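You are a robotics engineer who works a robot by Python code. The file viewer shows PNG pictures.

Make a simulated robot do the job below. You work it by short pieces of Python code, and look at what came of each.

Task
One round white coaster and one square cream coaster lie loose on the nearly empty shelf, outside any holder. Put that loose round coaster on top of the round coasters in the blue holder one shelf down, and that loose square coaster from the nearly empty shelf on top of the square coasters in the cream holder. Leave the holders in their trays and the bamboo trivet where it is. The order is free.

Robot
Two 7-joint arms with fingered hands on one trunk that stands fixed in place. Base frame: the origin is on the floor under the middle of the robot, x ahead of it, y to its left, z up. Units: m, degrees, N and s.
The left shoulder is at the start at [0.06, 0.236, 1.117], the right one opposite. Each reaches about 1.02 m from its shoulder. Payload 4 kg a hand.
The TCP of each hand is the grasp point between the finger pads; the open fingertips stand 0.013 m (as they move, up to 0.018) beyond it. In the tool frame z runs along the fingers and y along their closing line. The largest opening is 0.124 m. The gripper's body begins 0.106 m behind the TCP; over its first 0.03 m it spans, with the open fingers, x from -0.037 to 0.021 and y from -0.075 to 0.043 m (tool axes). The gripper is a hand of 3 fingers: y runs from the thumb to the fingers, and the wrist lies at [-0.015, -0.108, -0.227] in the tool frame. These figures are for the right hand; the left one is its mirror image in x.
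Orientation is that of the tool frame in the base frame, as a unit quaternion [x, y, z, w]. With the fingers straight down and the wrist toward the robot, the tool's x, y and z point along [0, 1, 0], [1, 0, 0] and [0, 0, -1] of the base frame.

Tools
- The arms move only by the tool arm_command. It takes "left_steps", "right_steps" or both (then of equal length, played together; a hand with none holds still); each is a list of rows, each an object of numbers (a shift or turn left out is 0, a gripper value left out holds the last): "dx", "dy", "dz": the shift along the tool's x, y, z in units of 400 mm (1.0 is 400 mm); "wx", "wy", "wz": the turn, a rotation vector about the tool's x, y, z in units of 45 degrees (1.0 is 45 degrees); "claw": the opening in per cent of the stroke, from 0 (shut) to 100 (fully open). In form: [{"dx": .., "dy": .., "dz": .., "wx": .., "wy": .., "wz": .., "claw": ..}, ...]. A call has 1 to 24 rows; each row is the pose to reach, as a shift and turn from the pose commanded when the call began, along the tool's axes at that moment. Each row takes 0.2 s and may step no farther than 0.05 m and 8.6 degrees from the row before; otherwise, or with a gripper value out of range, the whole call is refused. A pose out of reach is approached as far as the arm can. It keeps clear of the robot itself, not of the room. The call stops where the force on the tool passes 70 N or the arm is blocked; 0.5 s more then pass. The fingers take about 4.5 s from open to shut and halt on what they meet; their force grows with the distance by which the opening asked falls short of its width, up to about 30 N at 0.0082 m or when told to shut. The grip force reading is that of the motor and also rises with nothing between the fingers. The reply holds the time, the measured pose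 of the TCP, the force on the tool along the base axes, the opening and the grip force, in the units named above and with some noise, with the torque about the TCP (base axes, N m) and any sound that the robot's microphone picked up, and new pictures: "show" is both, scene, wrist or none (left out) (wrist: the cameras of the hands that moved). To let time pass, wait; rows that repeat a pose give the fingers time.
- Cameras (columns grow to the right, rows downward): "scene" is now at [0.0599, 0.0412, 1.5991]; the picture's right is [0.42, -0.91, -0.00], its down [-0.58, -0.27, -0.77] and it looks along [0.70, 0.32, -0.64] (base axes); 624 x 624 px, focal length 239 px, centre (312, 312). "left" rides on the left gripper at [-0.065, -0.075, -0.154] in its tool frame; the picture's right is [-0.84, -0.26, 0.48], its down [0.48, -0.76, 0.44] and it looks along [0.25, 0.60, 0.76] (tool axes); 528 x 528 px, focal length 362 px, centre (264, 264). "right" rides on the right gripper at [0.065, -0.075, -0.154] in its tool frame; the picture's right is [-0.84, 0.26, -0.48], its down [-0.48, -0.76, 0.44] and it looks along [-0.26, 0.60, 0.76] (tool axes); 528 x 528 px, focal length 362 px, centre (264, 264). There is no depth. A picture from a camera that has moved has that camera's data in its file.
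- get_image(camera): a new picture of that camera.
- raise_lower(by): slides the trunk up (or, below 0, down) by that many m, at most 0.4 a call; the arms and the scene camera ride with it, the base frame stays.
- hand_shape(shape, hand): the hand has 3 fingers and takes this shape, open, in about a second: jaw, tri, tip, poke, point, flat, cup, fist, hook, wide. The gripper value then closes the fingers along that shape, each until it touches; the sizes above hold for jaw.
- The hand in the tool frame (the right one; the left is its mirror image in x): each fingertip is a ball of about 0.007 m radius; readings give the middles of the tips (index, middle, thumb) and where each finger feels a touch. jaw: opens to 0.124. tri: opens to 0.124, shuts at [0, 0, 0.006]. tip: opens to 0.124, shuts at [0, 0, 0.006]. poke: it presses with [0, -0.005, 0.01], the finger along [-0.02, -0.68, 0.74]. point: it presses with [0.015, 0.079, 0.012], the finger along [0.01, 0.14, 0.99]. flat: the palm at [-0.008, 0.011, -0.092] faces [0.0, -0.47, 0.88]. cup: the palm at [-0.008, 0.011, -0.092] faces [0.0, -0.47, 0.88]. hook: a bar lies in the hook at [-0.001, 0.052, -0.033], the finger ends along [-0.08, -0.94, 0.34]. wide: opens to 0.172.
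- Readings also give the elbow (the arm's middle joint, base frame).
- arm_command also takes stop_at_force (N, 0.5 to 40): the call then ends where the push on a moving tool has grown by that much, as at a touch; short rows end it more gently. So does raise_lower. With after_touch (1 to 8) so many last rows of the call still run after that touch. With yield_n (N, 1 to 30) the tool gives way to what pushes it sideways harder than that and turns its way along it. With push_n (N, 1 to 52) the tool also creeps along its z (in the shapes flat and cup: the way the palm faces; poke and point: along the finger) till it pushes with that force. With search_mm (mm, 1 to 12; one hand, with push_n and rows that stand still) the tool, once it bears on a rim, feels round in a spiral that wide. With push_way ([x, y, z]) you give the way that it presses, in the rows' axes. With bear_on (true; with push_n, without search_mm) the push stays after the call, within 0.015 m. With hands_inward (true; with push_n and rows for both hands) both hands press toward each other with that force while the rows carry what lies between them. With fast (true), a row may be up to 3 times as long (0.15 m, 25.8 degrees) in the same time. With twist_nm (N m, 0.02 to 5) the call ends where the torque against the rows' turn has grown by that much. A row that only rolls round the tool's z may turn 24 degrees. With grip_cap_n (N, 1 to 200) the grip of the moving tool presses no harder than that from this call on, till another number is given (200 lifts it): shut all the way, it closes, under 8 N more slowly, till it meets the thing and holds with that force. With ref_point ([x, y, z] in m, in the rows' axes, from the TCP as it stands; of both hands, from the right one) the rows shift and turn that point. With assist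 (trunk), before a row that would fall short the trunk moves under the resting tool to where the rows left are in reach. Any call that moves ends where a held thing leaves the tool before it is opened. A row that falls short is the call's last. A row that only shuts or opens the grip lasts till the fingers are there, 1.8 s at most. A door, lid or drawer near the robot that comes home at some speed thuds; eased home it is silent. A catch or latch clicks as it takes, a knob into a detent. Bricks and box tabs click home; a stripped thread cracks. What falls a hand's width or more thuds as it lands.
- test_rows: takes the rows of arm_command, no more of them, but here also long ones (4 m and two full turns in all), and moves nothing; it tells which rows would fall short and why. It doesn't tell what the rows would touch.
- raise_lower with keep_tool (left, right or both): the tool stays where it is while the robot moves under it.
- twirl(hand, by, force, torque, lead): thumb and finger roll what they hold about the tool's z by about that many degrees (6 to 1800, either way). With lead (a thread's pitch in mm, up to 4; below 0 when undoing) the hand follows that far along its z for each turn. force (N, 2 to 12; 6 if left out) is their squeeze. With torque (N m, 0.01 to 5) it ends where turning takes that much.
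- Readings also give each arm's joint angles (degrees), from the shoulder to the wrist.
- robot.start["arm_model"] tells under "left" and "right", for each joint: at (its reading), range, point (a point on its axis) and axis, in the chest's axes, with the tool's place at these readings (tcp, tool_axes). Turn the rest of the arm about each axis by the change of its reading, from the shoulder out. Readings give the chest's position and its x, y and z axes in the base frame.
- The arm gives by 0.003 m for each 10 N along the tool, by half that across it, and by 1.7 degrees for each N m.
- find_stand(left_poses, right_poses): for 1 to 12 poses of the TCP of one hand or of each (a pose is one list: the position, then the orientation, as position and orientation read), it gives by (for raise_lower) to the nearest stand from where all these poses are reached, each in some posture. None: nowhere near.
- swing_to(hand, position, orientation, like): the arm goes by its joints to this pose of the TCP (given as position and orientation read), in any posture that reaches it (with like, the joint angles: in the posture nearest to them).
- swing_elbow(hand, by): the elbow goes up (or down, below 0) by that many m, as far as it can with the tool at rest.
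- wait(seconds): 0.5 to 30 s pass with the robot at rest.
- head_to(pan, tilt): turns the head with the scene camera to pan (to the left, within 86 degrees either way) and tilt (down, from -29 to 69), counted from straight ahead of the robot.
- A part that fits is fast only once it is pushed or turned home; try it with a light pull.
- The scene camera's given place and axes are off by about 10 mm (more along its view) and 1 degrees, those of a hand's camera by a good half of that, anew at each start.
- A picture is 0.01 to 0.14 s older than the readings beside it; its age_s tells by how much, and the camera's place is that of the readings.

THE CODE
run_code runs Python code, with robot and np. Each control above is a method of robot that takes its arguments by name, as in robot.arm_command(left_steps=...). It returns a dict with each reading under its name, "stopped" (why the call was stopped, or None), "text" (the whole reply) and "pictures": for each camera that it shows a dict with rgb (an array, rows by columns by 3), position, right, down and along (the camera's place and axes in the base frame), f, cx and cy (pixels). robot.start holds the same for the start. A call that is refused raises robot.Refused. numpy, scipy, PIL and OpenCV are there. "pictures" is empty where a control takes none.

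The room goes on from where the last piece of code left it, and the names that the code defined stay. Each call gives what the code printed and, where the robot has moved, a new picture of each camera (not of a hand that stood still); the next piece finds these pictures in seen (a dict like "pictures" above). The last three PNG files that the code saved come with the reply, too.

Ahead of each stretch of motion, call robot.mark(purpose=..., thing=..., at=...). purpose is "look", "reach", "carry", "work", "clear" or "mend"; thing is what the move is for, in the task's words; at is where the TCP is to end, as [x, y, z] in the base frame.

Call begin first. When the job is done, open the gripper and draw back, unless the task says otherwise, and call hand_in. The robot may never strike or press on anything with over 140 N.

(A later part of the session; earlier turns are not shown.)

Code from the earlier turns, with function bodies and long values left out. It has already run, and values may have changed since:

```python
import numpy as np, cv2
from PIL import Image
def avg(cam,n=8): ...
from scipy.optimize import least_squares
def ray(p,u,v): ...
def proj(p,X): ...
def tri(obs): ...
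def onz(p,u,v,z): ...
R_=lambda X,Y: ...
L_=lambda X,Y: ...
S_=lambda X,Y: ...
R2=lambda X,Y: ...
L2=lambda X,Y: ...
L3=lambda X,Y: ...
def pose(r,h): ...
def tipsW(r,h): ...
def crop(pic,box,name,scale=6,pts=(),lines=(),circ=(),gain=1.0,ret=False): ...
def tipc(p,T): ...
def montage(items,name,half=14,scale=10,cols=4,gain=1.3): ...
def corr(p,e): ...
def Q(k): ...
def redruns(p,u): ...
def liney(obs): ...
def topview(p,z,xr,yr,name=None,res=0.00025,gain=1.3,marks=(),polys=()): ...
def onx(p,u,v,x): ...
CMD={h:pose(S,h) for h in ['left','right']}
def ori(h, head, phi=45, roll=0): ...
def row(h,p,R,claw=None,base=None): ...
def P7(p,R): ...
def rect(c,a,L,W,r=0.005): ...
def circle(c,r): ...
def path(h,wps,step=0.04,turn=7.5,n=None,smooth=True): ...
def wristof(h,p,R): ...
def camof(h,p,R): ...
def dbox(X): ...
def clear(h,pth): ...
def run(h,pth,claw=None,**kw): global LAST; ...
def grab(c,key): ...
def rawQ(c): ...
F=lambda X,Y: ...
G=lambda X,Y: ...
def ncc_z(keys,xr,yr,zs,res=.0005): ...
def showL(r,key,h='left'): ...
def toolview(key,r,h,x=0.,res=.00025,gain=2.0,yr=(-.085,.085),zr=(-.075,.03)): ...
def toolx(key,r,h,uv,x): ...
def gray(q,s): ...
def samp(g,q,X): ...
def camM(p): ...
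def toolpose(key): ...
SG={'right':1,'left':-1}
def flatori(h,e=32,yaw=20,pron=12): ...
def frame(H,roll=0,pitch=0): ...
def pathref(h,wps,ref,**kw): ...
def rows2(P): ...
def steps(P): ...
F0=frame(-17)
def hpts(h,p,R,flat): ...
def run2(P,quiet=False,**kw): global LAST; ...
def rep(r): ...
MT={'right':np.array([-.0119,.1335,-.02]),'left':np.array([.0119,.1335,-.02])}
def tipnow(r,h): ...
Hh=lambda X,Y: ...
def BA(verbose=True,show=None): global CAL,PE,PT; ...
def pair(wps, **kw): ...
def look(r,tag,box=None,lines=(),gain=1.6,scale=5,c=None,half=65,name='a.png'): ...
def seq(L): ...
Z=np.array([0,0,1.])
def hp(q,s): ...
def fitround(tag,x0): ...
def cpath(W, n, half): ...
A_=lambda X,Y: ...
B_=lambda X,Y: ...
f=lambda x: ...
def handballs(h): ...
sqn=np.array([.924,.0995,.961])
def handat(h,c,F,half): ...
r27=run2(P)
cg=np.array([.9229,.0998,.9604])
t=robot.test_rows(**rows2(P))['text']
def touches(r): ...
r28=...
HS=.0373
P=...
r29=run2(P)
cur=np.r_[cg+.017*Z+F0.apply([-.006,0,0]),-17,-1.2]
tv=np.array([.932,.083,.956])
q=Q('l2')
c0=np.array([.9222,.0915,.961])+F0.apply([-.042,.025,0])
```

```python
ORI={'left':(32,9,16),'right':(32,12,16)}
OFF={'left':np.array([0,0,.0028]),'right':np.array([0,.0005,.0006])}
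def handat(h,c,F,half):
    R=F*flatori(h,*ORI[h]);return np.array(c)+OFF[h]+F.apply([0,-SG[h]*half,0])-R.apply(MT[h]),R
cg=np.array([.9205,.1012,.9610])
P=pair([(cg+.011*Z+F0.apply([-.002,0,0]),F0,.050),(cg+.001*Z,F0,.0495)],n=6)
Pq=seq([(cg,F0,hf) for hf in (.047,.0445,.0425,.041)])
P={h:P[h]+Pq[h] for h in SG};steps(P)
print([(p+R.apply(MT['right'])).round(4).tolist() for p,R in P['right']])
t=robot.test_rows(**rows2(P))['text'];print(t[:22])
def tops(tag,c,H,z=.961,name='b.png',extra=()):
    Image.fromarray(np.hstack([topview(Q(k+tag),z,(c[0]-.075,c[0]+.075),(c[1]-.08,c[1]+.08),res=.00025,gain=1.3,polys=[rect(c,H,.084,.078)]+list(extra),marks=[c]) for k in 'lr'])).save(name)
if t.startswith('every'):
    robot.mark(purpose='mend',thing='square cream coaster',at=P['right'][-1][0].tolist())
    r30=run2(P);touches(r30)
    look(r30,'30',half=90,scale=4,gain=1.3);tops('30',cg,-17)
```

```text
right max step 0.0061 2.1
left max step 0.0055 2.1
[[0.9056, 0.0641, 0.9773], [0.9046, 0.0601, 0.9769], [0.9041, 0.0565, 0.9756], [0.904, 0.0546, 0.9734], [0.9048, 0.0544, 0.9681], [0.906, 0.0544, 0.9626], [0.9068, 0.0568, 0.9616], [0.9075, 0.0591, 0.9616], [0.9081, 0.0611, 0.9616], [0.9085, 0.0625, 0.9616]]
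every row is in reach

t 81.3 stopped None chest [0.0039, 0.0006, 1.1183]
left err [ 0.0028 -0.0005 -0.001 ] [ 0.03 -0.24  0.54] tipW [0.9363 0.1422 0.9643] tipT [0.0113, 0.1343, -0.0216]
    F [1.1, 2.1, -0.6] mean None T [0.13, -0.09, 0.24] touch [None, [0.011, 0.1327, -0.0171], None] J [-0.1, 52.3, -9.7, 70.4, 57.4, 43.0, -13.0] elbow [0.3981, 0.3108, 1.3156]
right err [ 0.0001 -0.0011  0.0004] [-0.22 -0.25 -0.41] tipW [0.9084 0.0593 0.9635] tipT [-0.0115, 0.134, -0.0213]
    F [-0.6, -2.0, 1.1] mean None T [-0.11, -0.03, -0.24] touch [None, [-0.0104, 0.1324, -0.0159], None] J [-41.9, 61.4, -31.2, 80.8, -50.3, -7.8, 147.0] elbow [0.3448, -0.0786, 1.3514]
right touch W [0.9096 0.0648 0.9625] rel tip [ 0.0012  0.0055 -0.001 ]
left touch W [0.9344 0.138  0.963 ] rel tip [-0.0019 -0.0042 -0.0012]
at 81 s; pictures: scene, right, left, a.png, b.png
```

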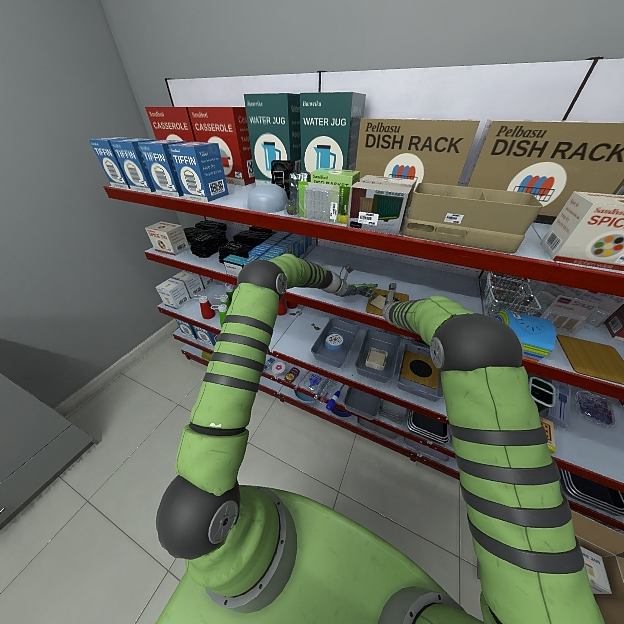

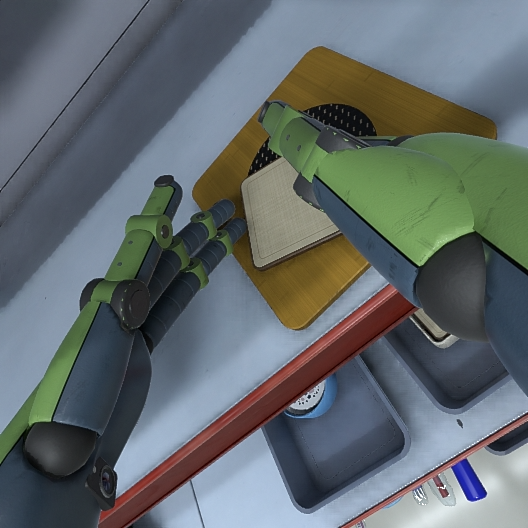

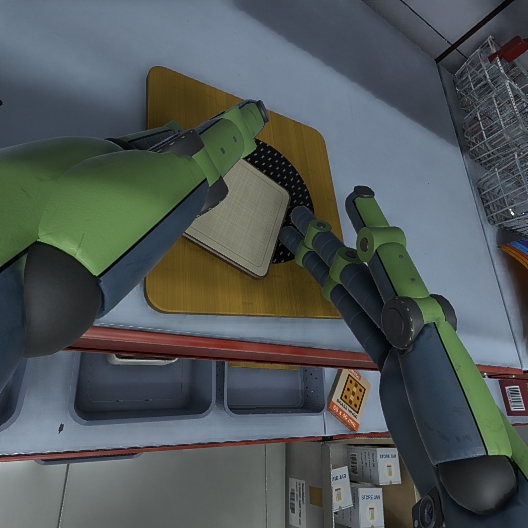

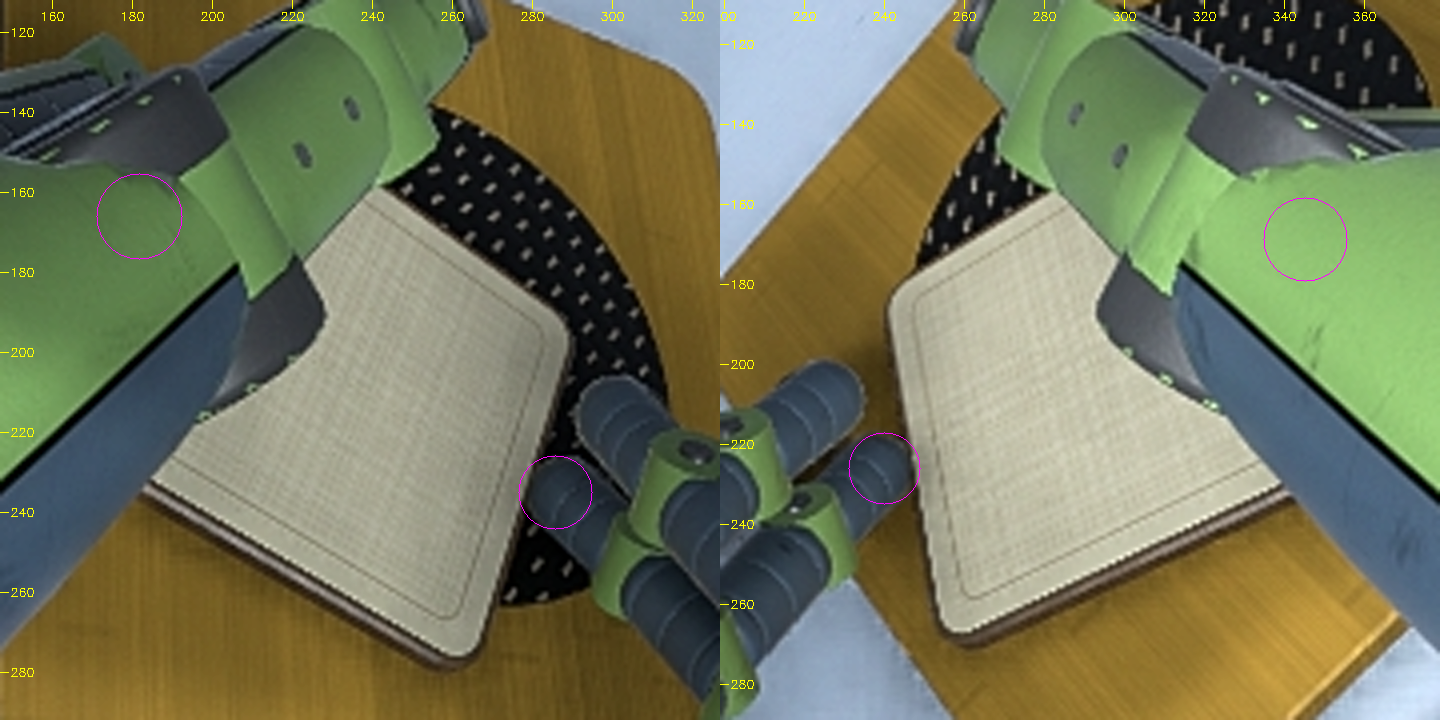

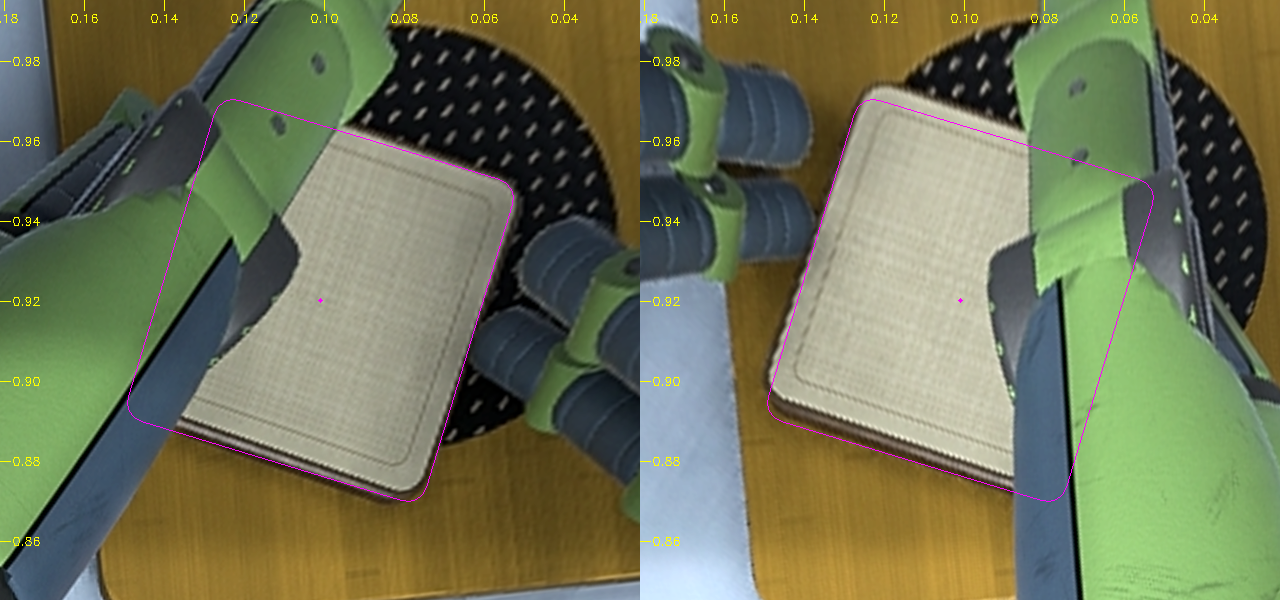

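```python
n=14;w=np.minimum(1,np.minimum(np.arange(1,n+1),np.arange(n,0,-1))/5);s=np.cumsum(w)/w.sum()
c1=np.array([.8555,.1275,.9603]);P={h:[] for h in SG}
for a in s:
    ORI['right']=(32,12+6*a,16)
    c=cg+(c1-cg)*a;c[2]=cg[2]+(c1[2]-cg[2])*min(1,a*20)
    for h in SG: P[h].append(handat(h,c,frame(-17-10*a),.041))
steps(P)
for h in P: clear(h,P[h])
t=robot.test_rows(**rows2(P))['text'];print(t[:200])
if t.startswith('every'):
    robot.mark(purpose='mend',thing='square cream coaster',at=P['right'][-1][0].tolist())
    r31=run2(P);touches(r31)
    look(r31,'31',half=90,scale=4,gain=1.3);tops('31',c1,-27)
```

```text
right max step 0.0074 0.4
left max step 0.0077 1.0
n 14 wrist 0.137 cam 0.072 tips 0.024
n 14 wrist 0.08 cam 0.058 tips 0.026
every row is in reach
left fingertips at the last pose, as now bent (base frame): [[0.871, 0.159, 0.989], [0.876, 0.165, 0.963], [0.851, 0.167, 1.045]]
right fingertips at the last pose, as now bent (
t 84.7 stopped None chest [0.0034, 0.0009, 1.1183]
left err [ 0.0016  0.0011 -0.0014] [ 0.29 -0.24  0.54] tipW [0.8763 0.1699 0.9642] tipT [0.012, 0.1329, -0.0238]
    F [0.8, 1.9, 0.3] mean None T [0.05, -0.13, 0.25] touch [None, [0.0123, 0.1326, -0.018], None] J [4.8, 48.1, -8.8, 75.2, 53.0, 52.8, -20.6] elbow [0.3784, 0.3476, 1.3278]
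right err [ 0.0006 -0.0037  0.0006] [-0.65  0.07 -0.62] tipW [0.8361 0.0889 0.964 ] tipT [-0.0103, 0.1313, -0.0188]
    F [-1.9, -2.8, 0.9] mean None T [-0.28, -0.1, -0.3] touch [None, [-0.0093, 0.1309, -0.0136], None] J [-59.3, 64.6, -45.1, 91.6, -33.1, -10.6, 146.8] elbow [0.274, 0.0006, 1.3584]
right touch W [0.8385 0.0934 0.9626] rel tip [ 0.0024  0.0045 -0.0015]
left touch W [0.8744 0.1652 0.9614] rel tip [-0.0019 -0.0047 -0.0028]
at 85 s; pictures: scene, right, left, a.png, b.png
```

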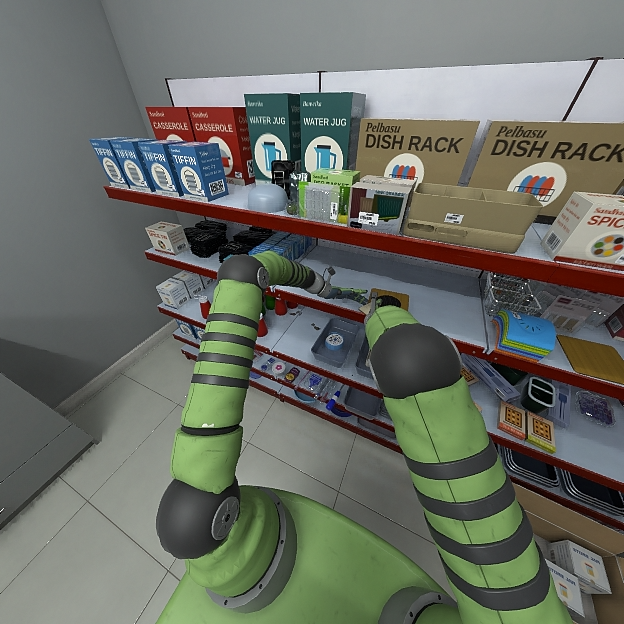

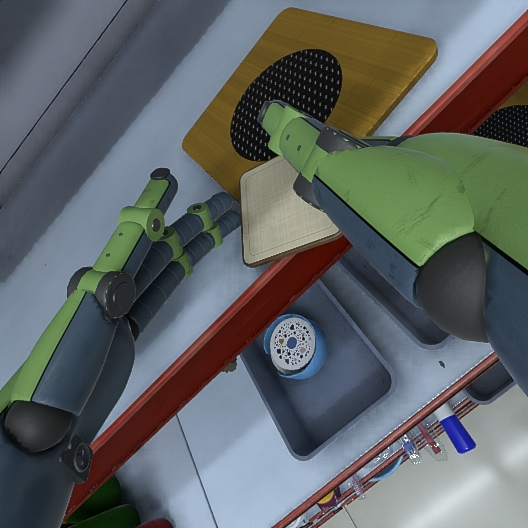

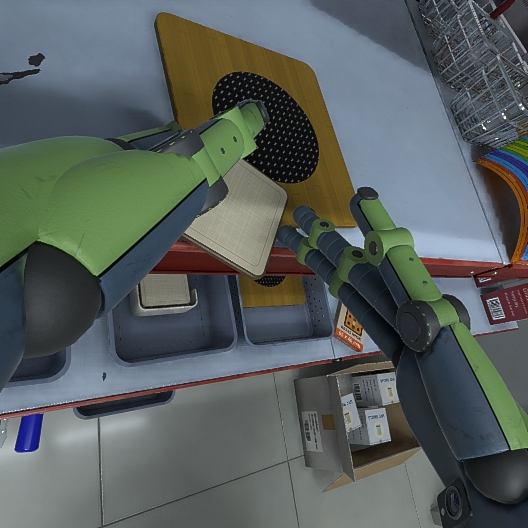

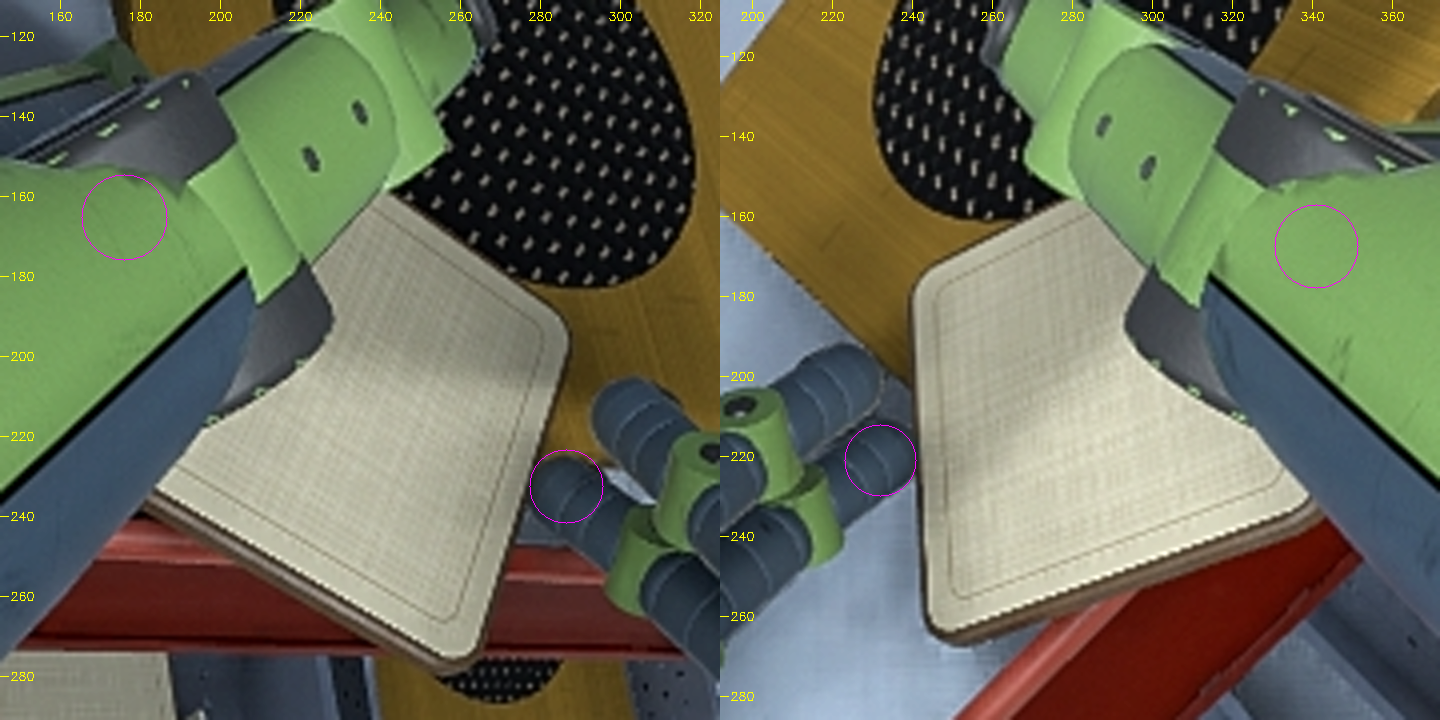

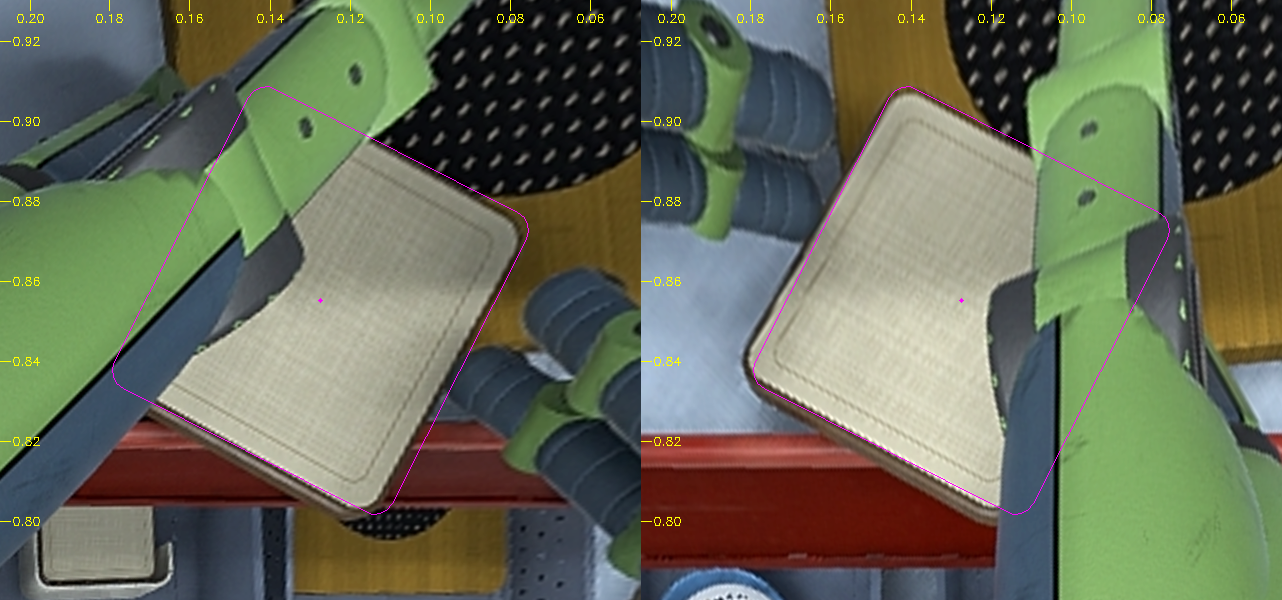

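```python
F1=frame(-28.2);c2=np.array([.8555,.1285,.9603])
Lh=[(.042,.0003,.001),(.044,.0003,.0012),(.046,.0003,.0012),(.048,0,.0005),(.0485,-.0018,-.0012),(.0485,-.0034,-.0028)]
P={'left':[handat('left',c2+a*Z,F1,hf) for hf,a,b in Lh],'right':[handat('right',c2+b*Z,F1,hf) for hf,a,b in Lh]}
robot.mark(purpose='mend',thing='square cream coaster',at=P['right'][-1][0].tolist())
r32=run2(P);touches(r32)
look(r32,'32',half=75,scale=5,gain=1.5);tops('32',np.array([.8555,.1295,0]),-28)
for h in SG:
    p,R=toolpose(h[0]+'32');print(h,'by camera pose',p+R.apply(MT[h]),'by reading',tipnow(r32,h),'cmd',CMD[h][0]+CMD[h][1].apply(MT[h]))
    for k,r in [('27',r27),('28',r28),('30',r30),('31',r31)]:
        p,R=toolpose(h[0]+k);print('   ',k,(p+R.apply(MT[h]))[2].round(4),tipnow(r,h)[2].round(4))
```

```text
t 86.7 stopped None chest [0.0036, 0.001, 1.1183]
left err [ 0.0006 -0.0003 -0.0008] [-0.03  0.06  0.31] tipW [0.8756 0.1697 0.9593] tipT [0.0113, 0.1305, -0.0177]
    F [1.0, -0.2, 0.6] mean None T [0.04, -0.04, 0.02] touch None J [5.7, 49.8, -9.0, 71.8, 51.7, 55.8, -20.0] elbow [0.3871, 0.3492, 1.3193]
right err [-0.0008 -0.0003  0.0003] [-0.1   0.11 -0.  ] tipW [0.8314 0.0884 0.96  ] tipT [-0.0103, 0.1313, -0.0188]
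    F [0.3, -0.1, 0.6] mean None T [-0.03, 0.0, 0.02] touch None J [-60.2, 65.1, -46.0, 92.6, -31.5, -11.5, 146.8] elbow [0.2687, 0.0054, 1.3587]
right by camera pose [0.8336 0.0859 0.9588] by reading [0.8316 0.0858 0.9584] cmd [0.8326 0.0863 0.9581]
    27 0.9607 0.9617
    28 0.9619 0.9618
    30 0.9638 0.9628
    31 0.961 0.9625
left by camera pose [0.8773 0.1734 0.9579] by reading [0.8789 0.1716 0.9588] cmd [0.8784 0.1712 0.9597]
    27 0.9625 0.9626
    28 0.9619 0.962
    30 0.9625 0.9634
    31 0.9625 0.9623
at 87 s; pictures: scene, left, a.png, b.png
```

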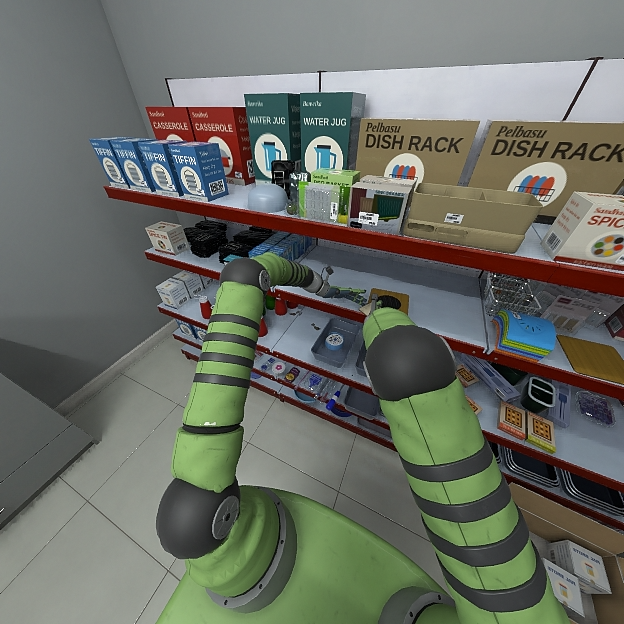

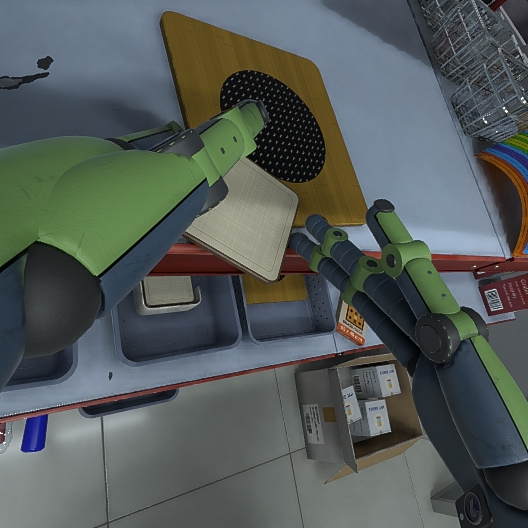

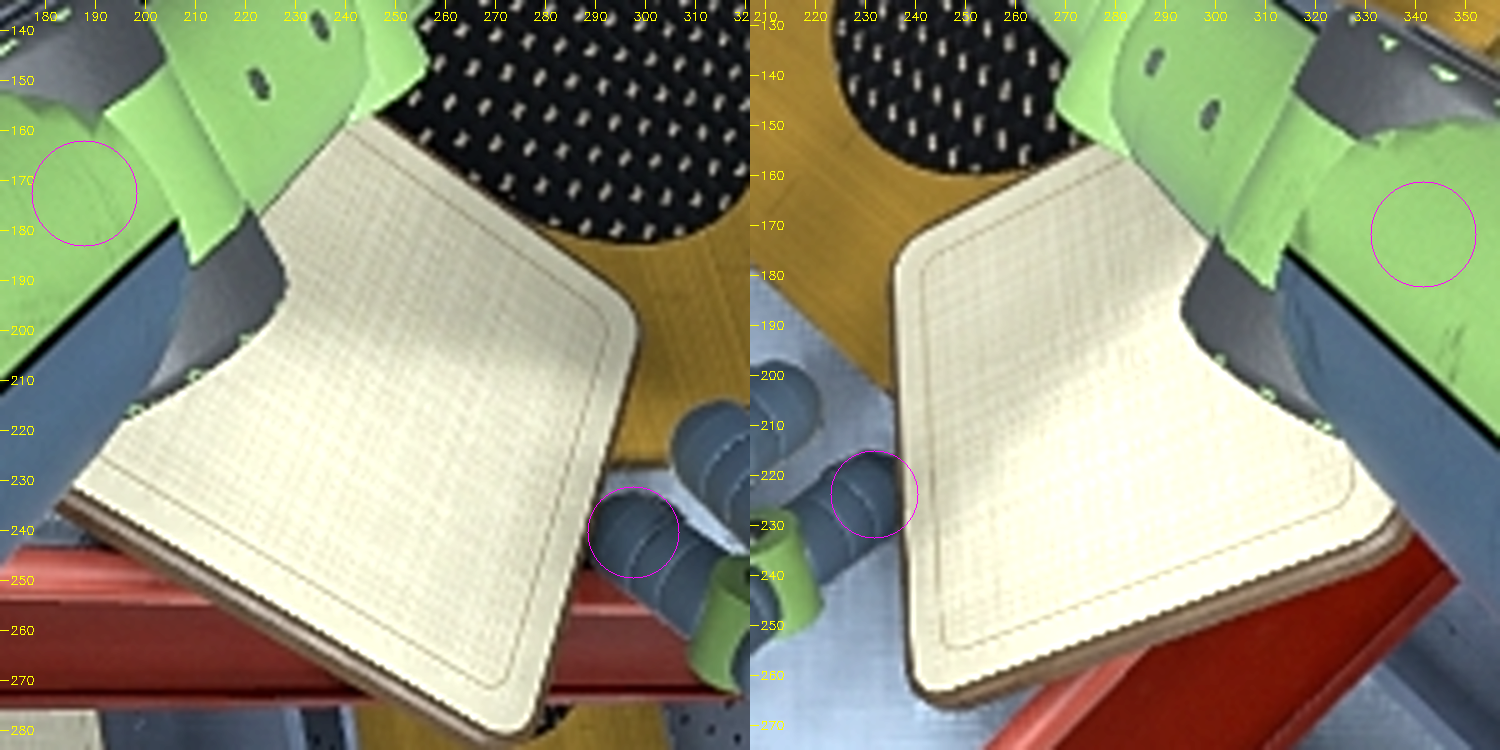

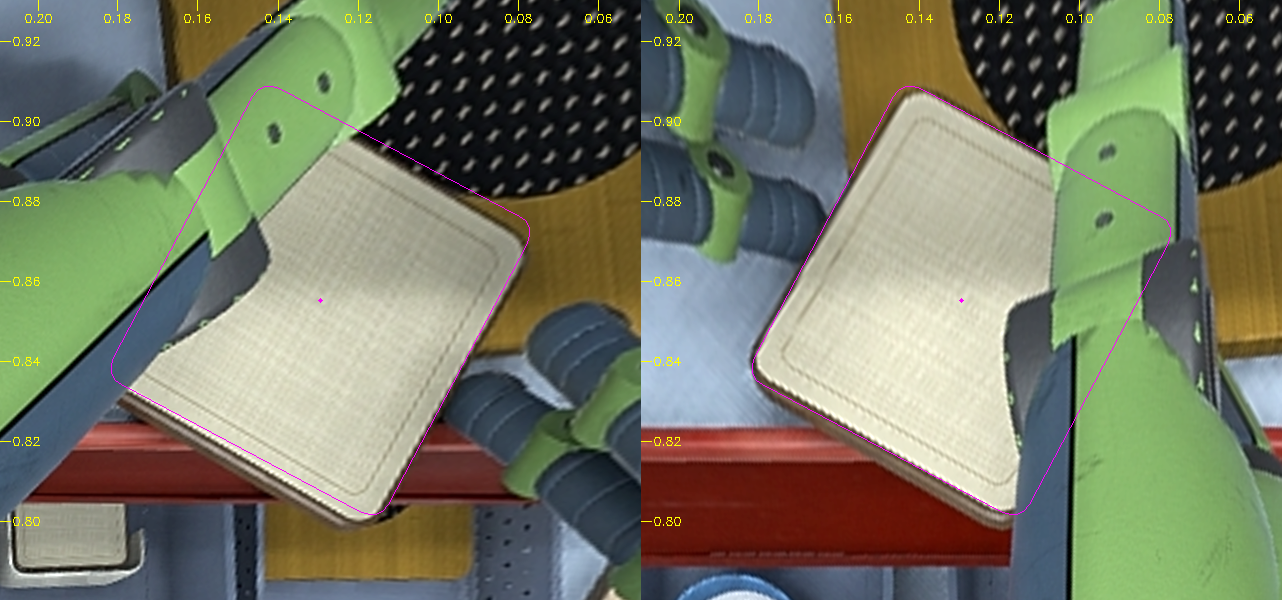

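```python
OFF={'left':np.array([0,0,.0009]),'right':np.array([0,.0005,-.0007])}
cg=np.array([.8555,.1285,.9585])+F1.apply([.001,0,0]);HS=.0385
P=seq([(cg+dz*Z,F1,hf) for dz,hf in [(0,.047),(0,.0452),(0,.0435),(0,.0418),(0,.040),(0,HS),(.001,HS),(.003,HS),(.006,HS),(.009,HS),(.011,HS),(.011,HS),(.011,HS)]])
robot.mark(purpose='carry',thing='square cream coaster',at=P['right'][-1][0].tolist())
r33=run2(P);touches(r33);cur=np.r_[cg+.011*Z,-28.2,0]
look(r33,'33',half=75,scale=5,gain=1.3,lines=[rect(cur[:3]+.0025*Z,-28.2,.084,.078)])
```

```text
t 89.8 stopped None chest [0.0036, 0.001, 1.1183]
left err [ 0.0026  0.004  -0.0017] [ 0.39 -0.04  1.42] tipW [0.8769 0.1696 0.9705] tipT [0.0107, 0.1327, -0.0209]
    F [2.8, 6.3, -1.0] mean [1.94, 4.37, -0.25] T [0.27, -0.12, 0.59] touch [None, [0.0097, 0.1309, -0.0152], None] J [4.7, 48.0, -9.0, 74.0, 51.9, 53.9, -19.2] elbow [0.3794, 0.3477, 1.3291]
right err [ 0.0004 -0.0039  0.    ] [-0.31  0.26 -1.17] tipW [0.8356 0.0887 0.9706] tipT [-0.011, 0.1325, -0.0211]
    F [-2.9, -4.9, -0.9] mean [-2.03, -4.51, 0.13] T [-0.22, 0.14, -0.65] touch [None, [-0.0094, 0.1321, -0.0165], None] J [-59.5, 64.2, -44.5, 90.4, -31.7, -7.7, 146.6] elbow [0.2717, -0.0012, 1.3626]
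right touch W [0.8382 0.0928 0.9699] rel tip [ 0.0026  0.0041 -0.0007]
left touch W [0.8739 0.1645 0.9694] rel tip [-0.003  -0.0051 -0.0012]
at 90 s; pictures: scene, right, left, a.png
```

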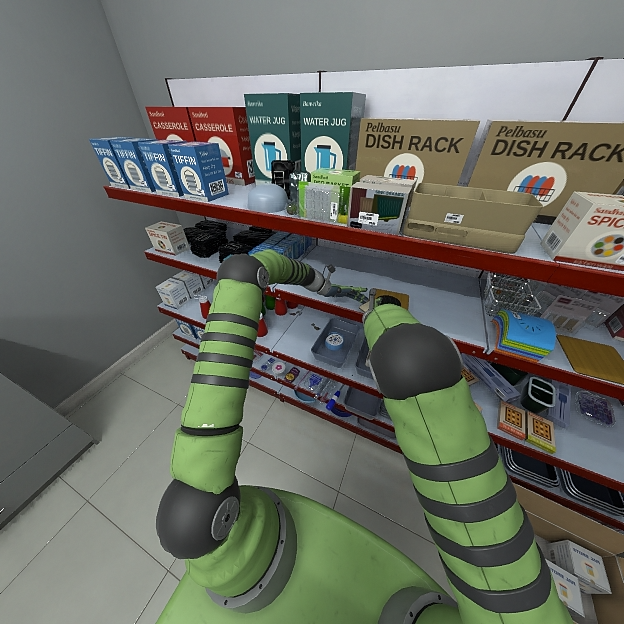

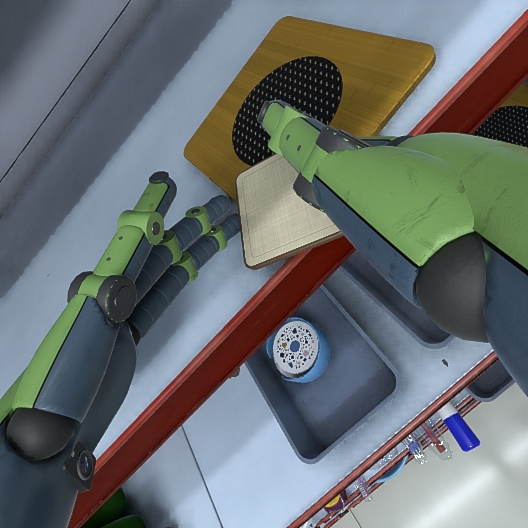

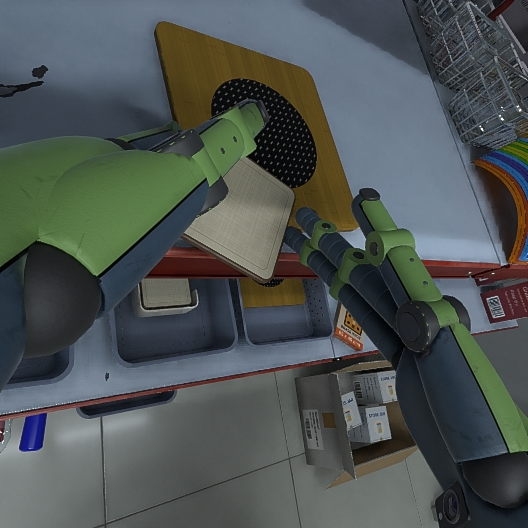

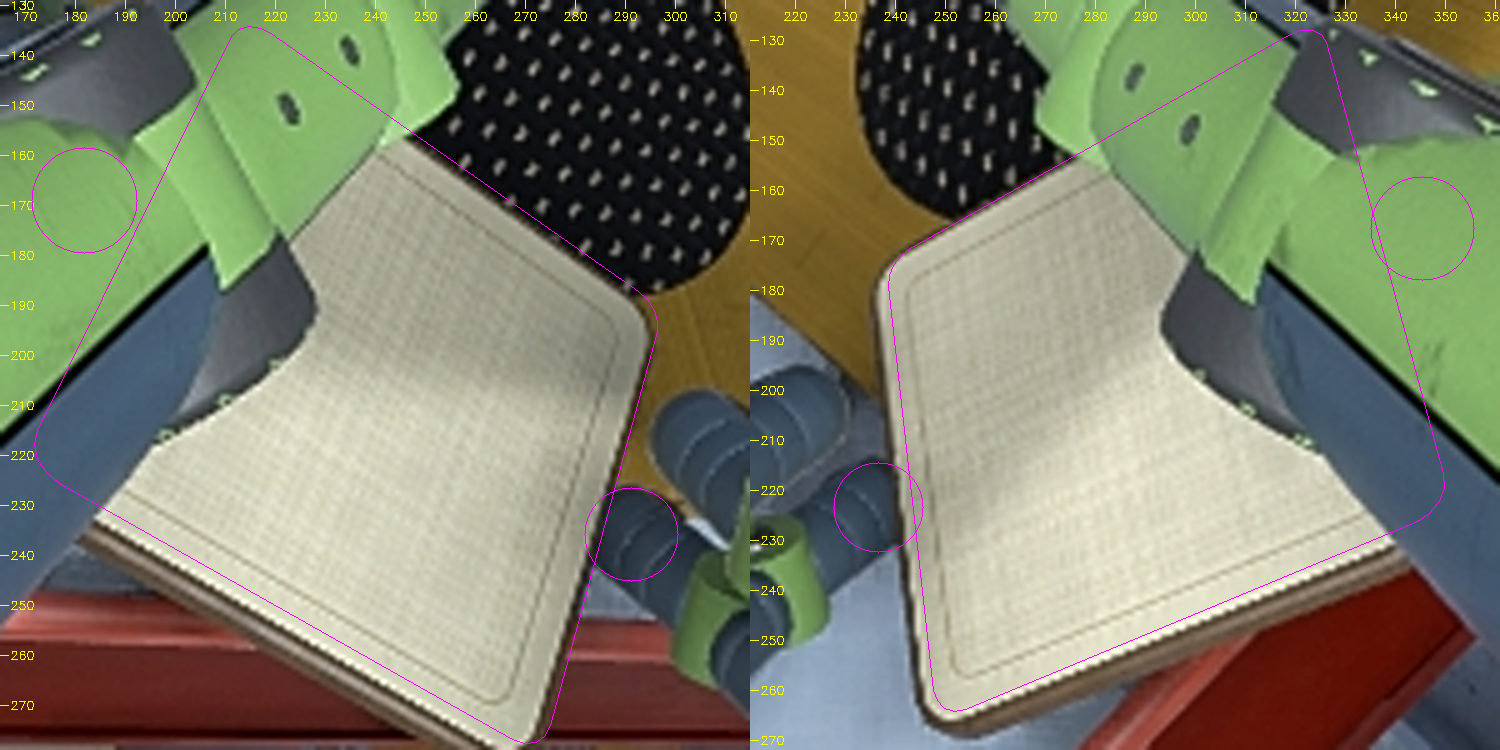

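```python
SQ=[.0815,.0755]
def sqedges(a,L,W):
    s=-1 if a=='l' else 1;E=[]
    for t in np.linspace(-.033,.033,16): E.append(([t,s*W/2,0],[0,s,0]))
    for t in np.linspace(-.018,.03,12): E.append(([-L/2,s*t,0],[-1,0,0]))
    for t in np.linspace(-.005,.03,10): E.append(([L/2,s*t,0],[1,0,0]))
    return np.array([e[0] for e in E]),np.array([e[1] for e in E],float)
def fitsq(tag,x0,free=False):
    x=np.r_[np.array(x0,float),0,0,0]
    def W(y,a):
        p,n=sqedges(a,SQ[0]+y[7]/1000,SQ[1]+y[8]/1000);R=frame(y[5],y[3],y[4]);sg=1 if a=='l' else -1
        return y[:3]/1000+sg*y[6]/1000*frame(y[5]).apply([.8,0,.6])+R.apply(p),R.apply(n),R
    for rng in (.006,.003,.0015):
        M={}
        for a in 'lr':
            q=Q(a+tag);g=cv2.GaussianBlur(q['rgb'][:,:,1].astype('f4'),(0,0),.5);p,n,_=W(x,a);ts=np.arange(-rng,rng,.0001);uv=[]
            for pi,ni in zip(p,n):
                v=samp(g,q,pi+ts[:,None]*ni);d=np.convolve(np.gradient(v),np.ones(9)/9,'same');uv.append(proj(q,pi+ts[np.argmin(d)]*ni))
            M[a]=np.array(uv)
        def f(y):
            o=[]
            for a in 'lr':
                q=Q(a+tag);p,n,R=W(y,a);u0=proj(q,p);t=proj(q,p+1e-3*np.cross(R.apply(Z),n))-u0;t/=np.linalg.norm(t,axis=1)[:,None];d=M[a]-u0
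                o.append(d[:,0]*t[:,1]-d[:,1]*t[:,0])
            return np.r_[np.concatenate(o),y[7]*(0.01 if free else 10),y[8]*1.]
        o=least_squares(f,x,loss='cauchy',f_scale=.4);x=o.x
    print(tag,'square mm/roll/pitch/head/skew/dL/dW',x.round(1),'rms',np.sqrt(np.median(o.fun**2)).round(2));return x
x=fitsq('26',[923,100,961,0,0,-17],True);SQ[0]+=x[7]/1000
fitsq('32',[855,129.5,961,0,0,-28]);x=fitsq('33',[855,130,972,0,0,-28])
def hview(keys,z,name,c=(.909,.058,0),H=1.5):
    return np.hstack([topview(Q(k),z,(.84,.98),(-.01,.13),res=.00035,gain=1.3,polys=[rect(c,H,.100,.092,.01)]) for k in keys])
Image.fromarray(np.vstack([hview(['l24','r24','l17','right'],z,None) for z in (.633,.628)])).save('c.png')
n=16;w=np.minimum(1,np.minimum(np.arange(1,n+1),np.arange(n,0,-1))/5);s=np.cumsum(w)/w.sum()
nx=np.array([.848,.08,.975,1.5,0]);P={h:[] for h in SG}
for a in s:
    ORI['right']=(32,18-5*a,16);c=cur+(nx-cur)*a
    for h in SG: P[h].append(handat(h,c[:3],frame(c[3],c[4]),HS))
steps(P)
t=robot.test_rows(**rows2(P))['text'];print(t[:22])
if t.startswith('every') and abs(x[3])<5 and abs(x[4])<6:
    robot.mark(purpose='carry',thing='square cream coaster',at=P['right'][-1][0].tolist())
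    r34=run2(P);touches(r34);cur=nx
    look(r34,'34',half=75,scale=5,gain=1.3);x=fitsq('34',np.r_[cur[:3]*1000+[0,0,2],0,0,cur[3]])
```

```text
26 square mm/roll/pitch/head/skew/dL/dW [922.7 101.1 961.1  -0.5   0.1 -18.1  -0.7   0.7  -0. ] rms 0.17
32 square mm/roll/pitch/head/skew/dL/dW [853.5 129.9 961.8  -0.7   0.3 -30.3  -0.9  -0.    0.2] rms 0.12
33 square mm/roll/pitch/head/skew/dL/dW [853.7 131.  974.3   0.6  -0.8 -28.6  -0.4  -0.    0.2] rms 0.16
right max step 0.0082 2.1
left max step 0.0089 2.5
every row is in reach

t 93.7 stopped None chest [0.0028, -0.0002, 1.1167]
left err [ 0.0022  0.0044 -0.0007] [0.45 0.34 1.15] tipW [0.8473 0.1255 0.9768] tipT [0.0107, 0.1327, -0.0209]
    F [0.2, 5.5, -1.4] mean None T [0.24, 0.0, 0.55] touch [None, [0.0083, 0.1316, -0.017], None] J [-0.1, 37.7, 4.0, 102.7, 107.0, 10.7, -54.4] elbow [0.3353, 0.3324, 1.3907]
right err [ 0.0013 -0.0047  0.0015] [-0.5  -0.18 -1.24] tipW [0.8484 0.0349 0.9777] tipT [-0.0112, 0.1322, -0.0201]
    F [-0.1, -5.7, 0.5] mean None T [-0.25, 0.0, -0.58] touch [None, [-0.0097, 0.1303, -0.0165], None] J [-34.6, 49.0, -27.4, 95.8, -73.0, -24.2, 145.4] elbow [0.3369, -0.159, 1.3973]
right touch W [0.8476 0.0392 0.978 ] rel tip [-0.0008  0.0043  0.0002]
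left touch W [0.8482 0.1209 0.9773] rel tip [ 0.0009 -0.0046  0.0005]
34 square mm/roll/pitch/head/skew/dL/dW [845.3  79.5 979.5   0.2  -1.3  -1.   -1.   -0.    2. ] rms 0.15
at 94 s; pictures: scene, right, left, c.png, a.png
```

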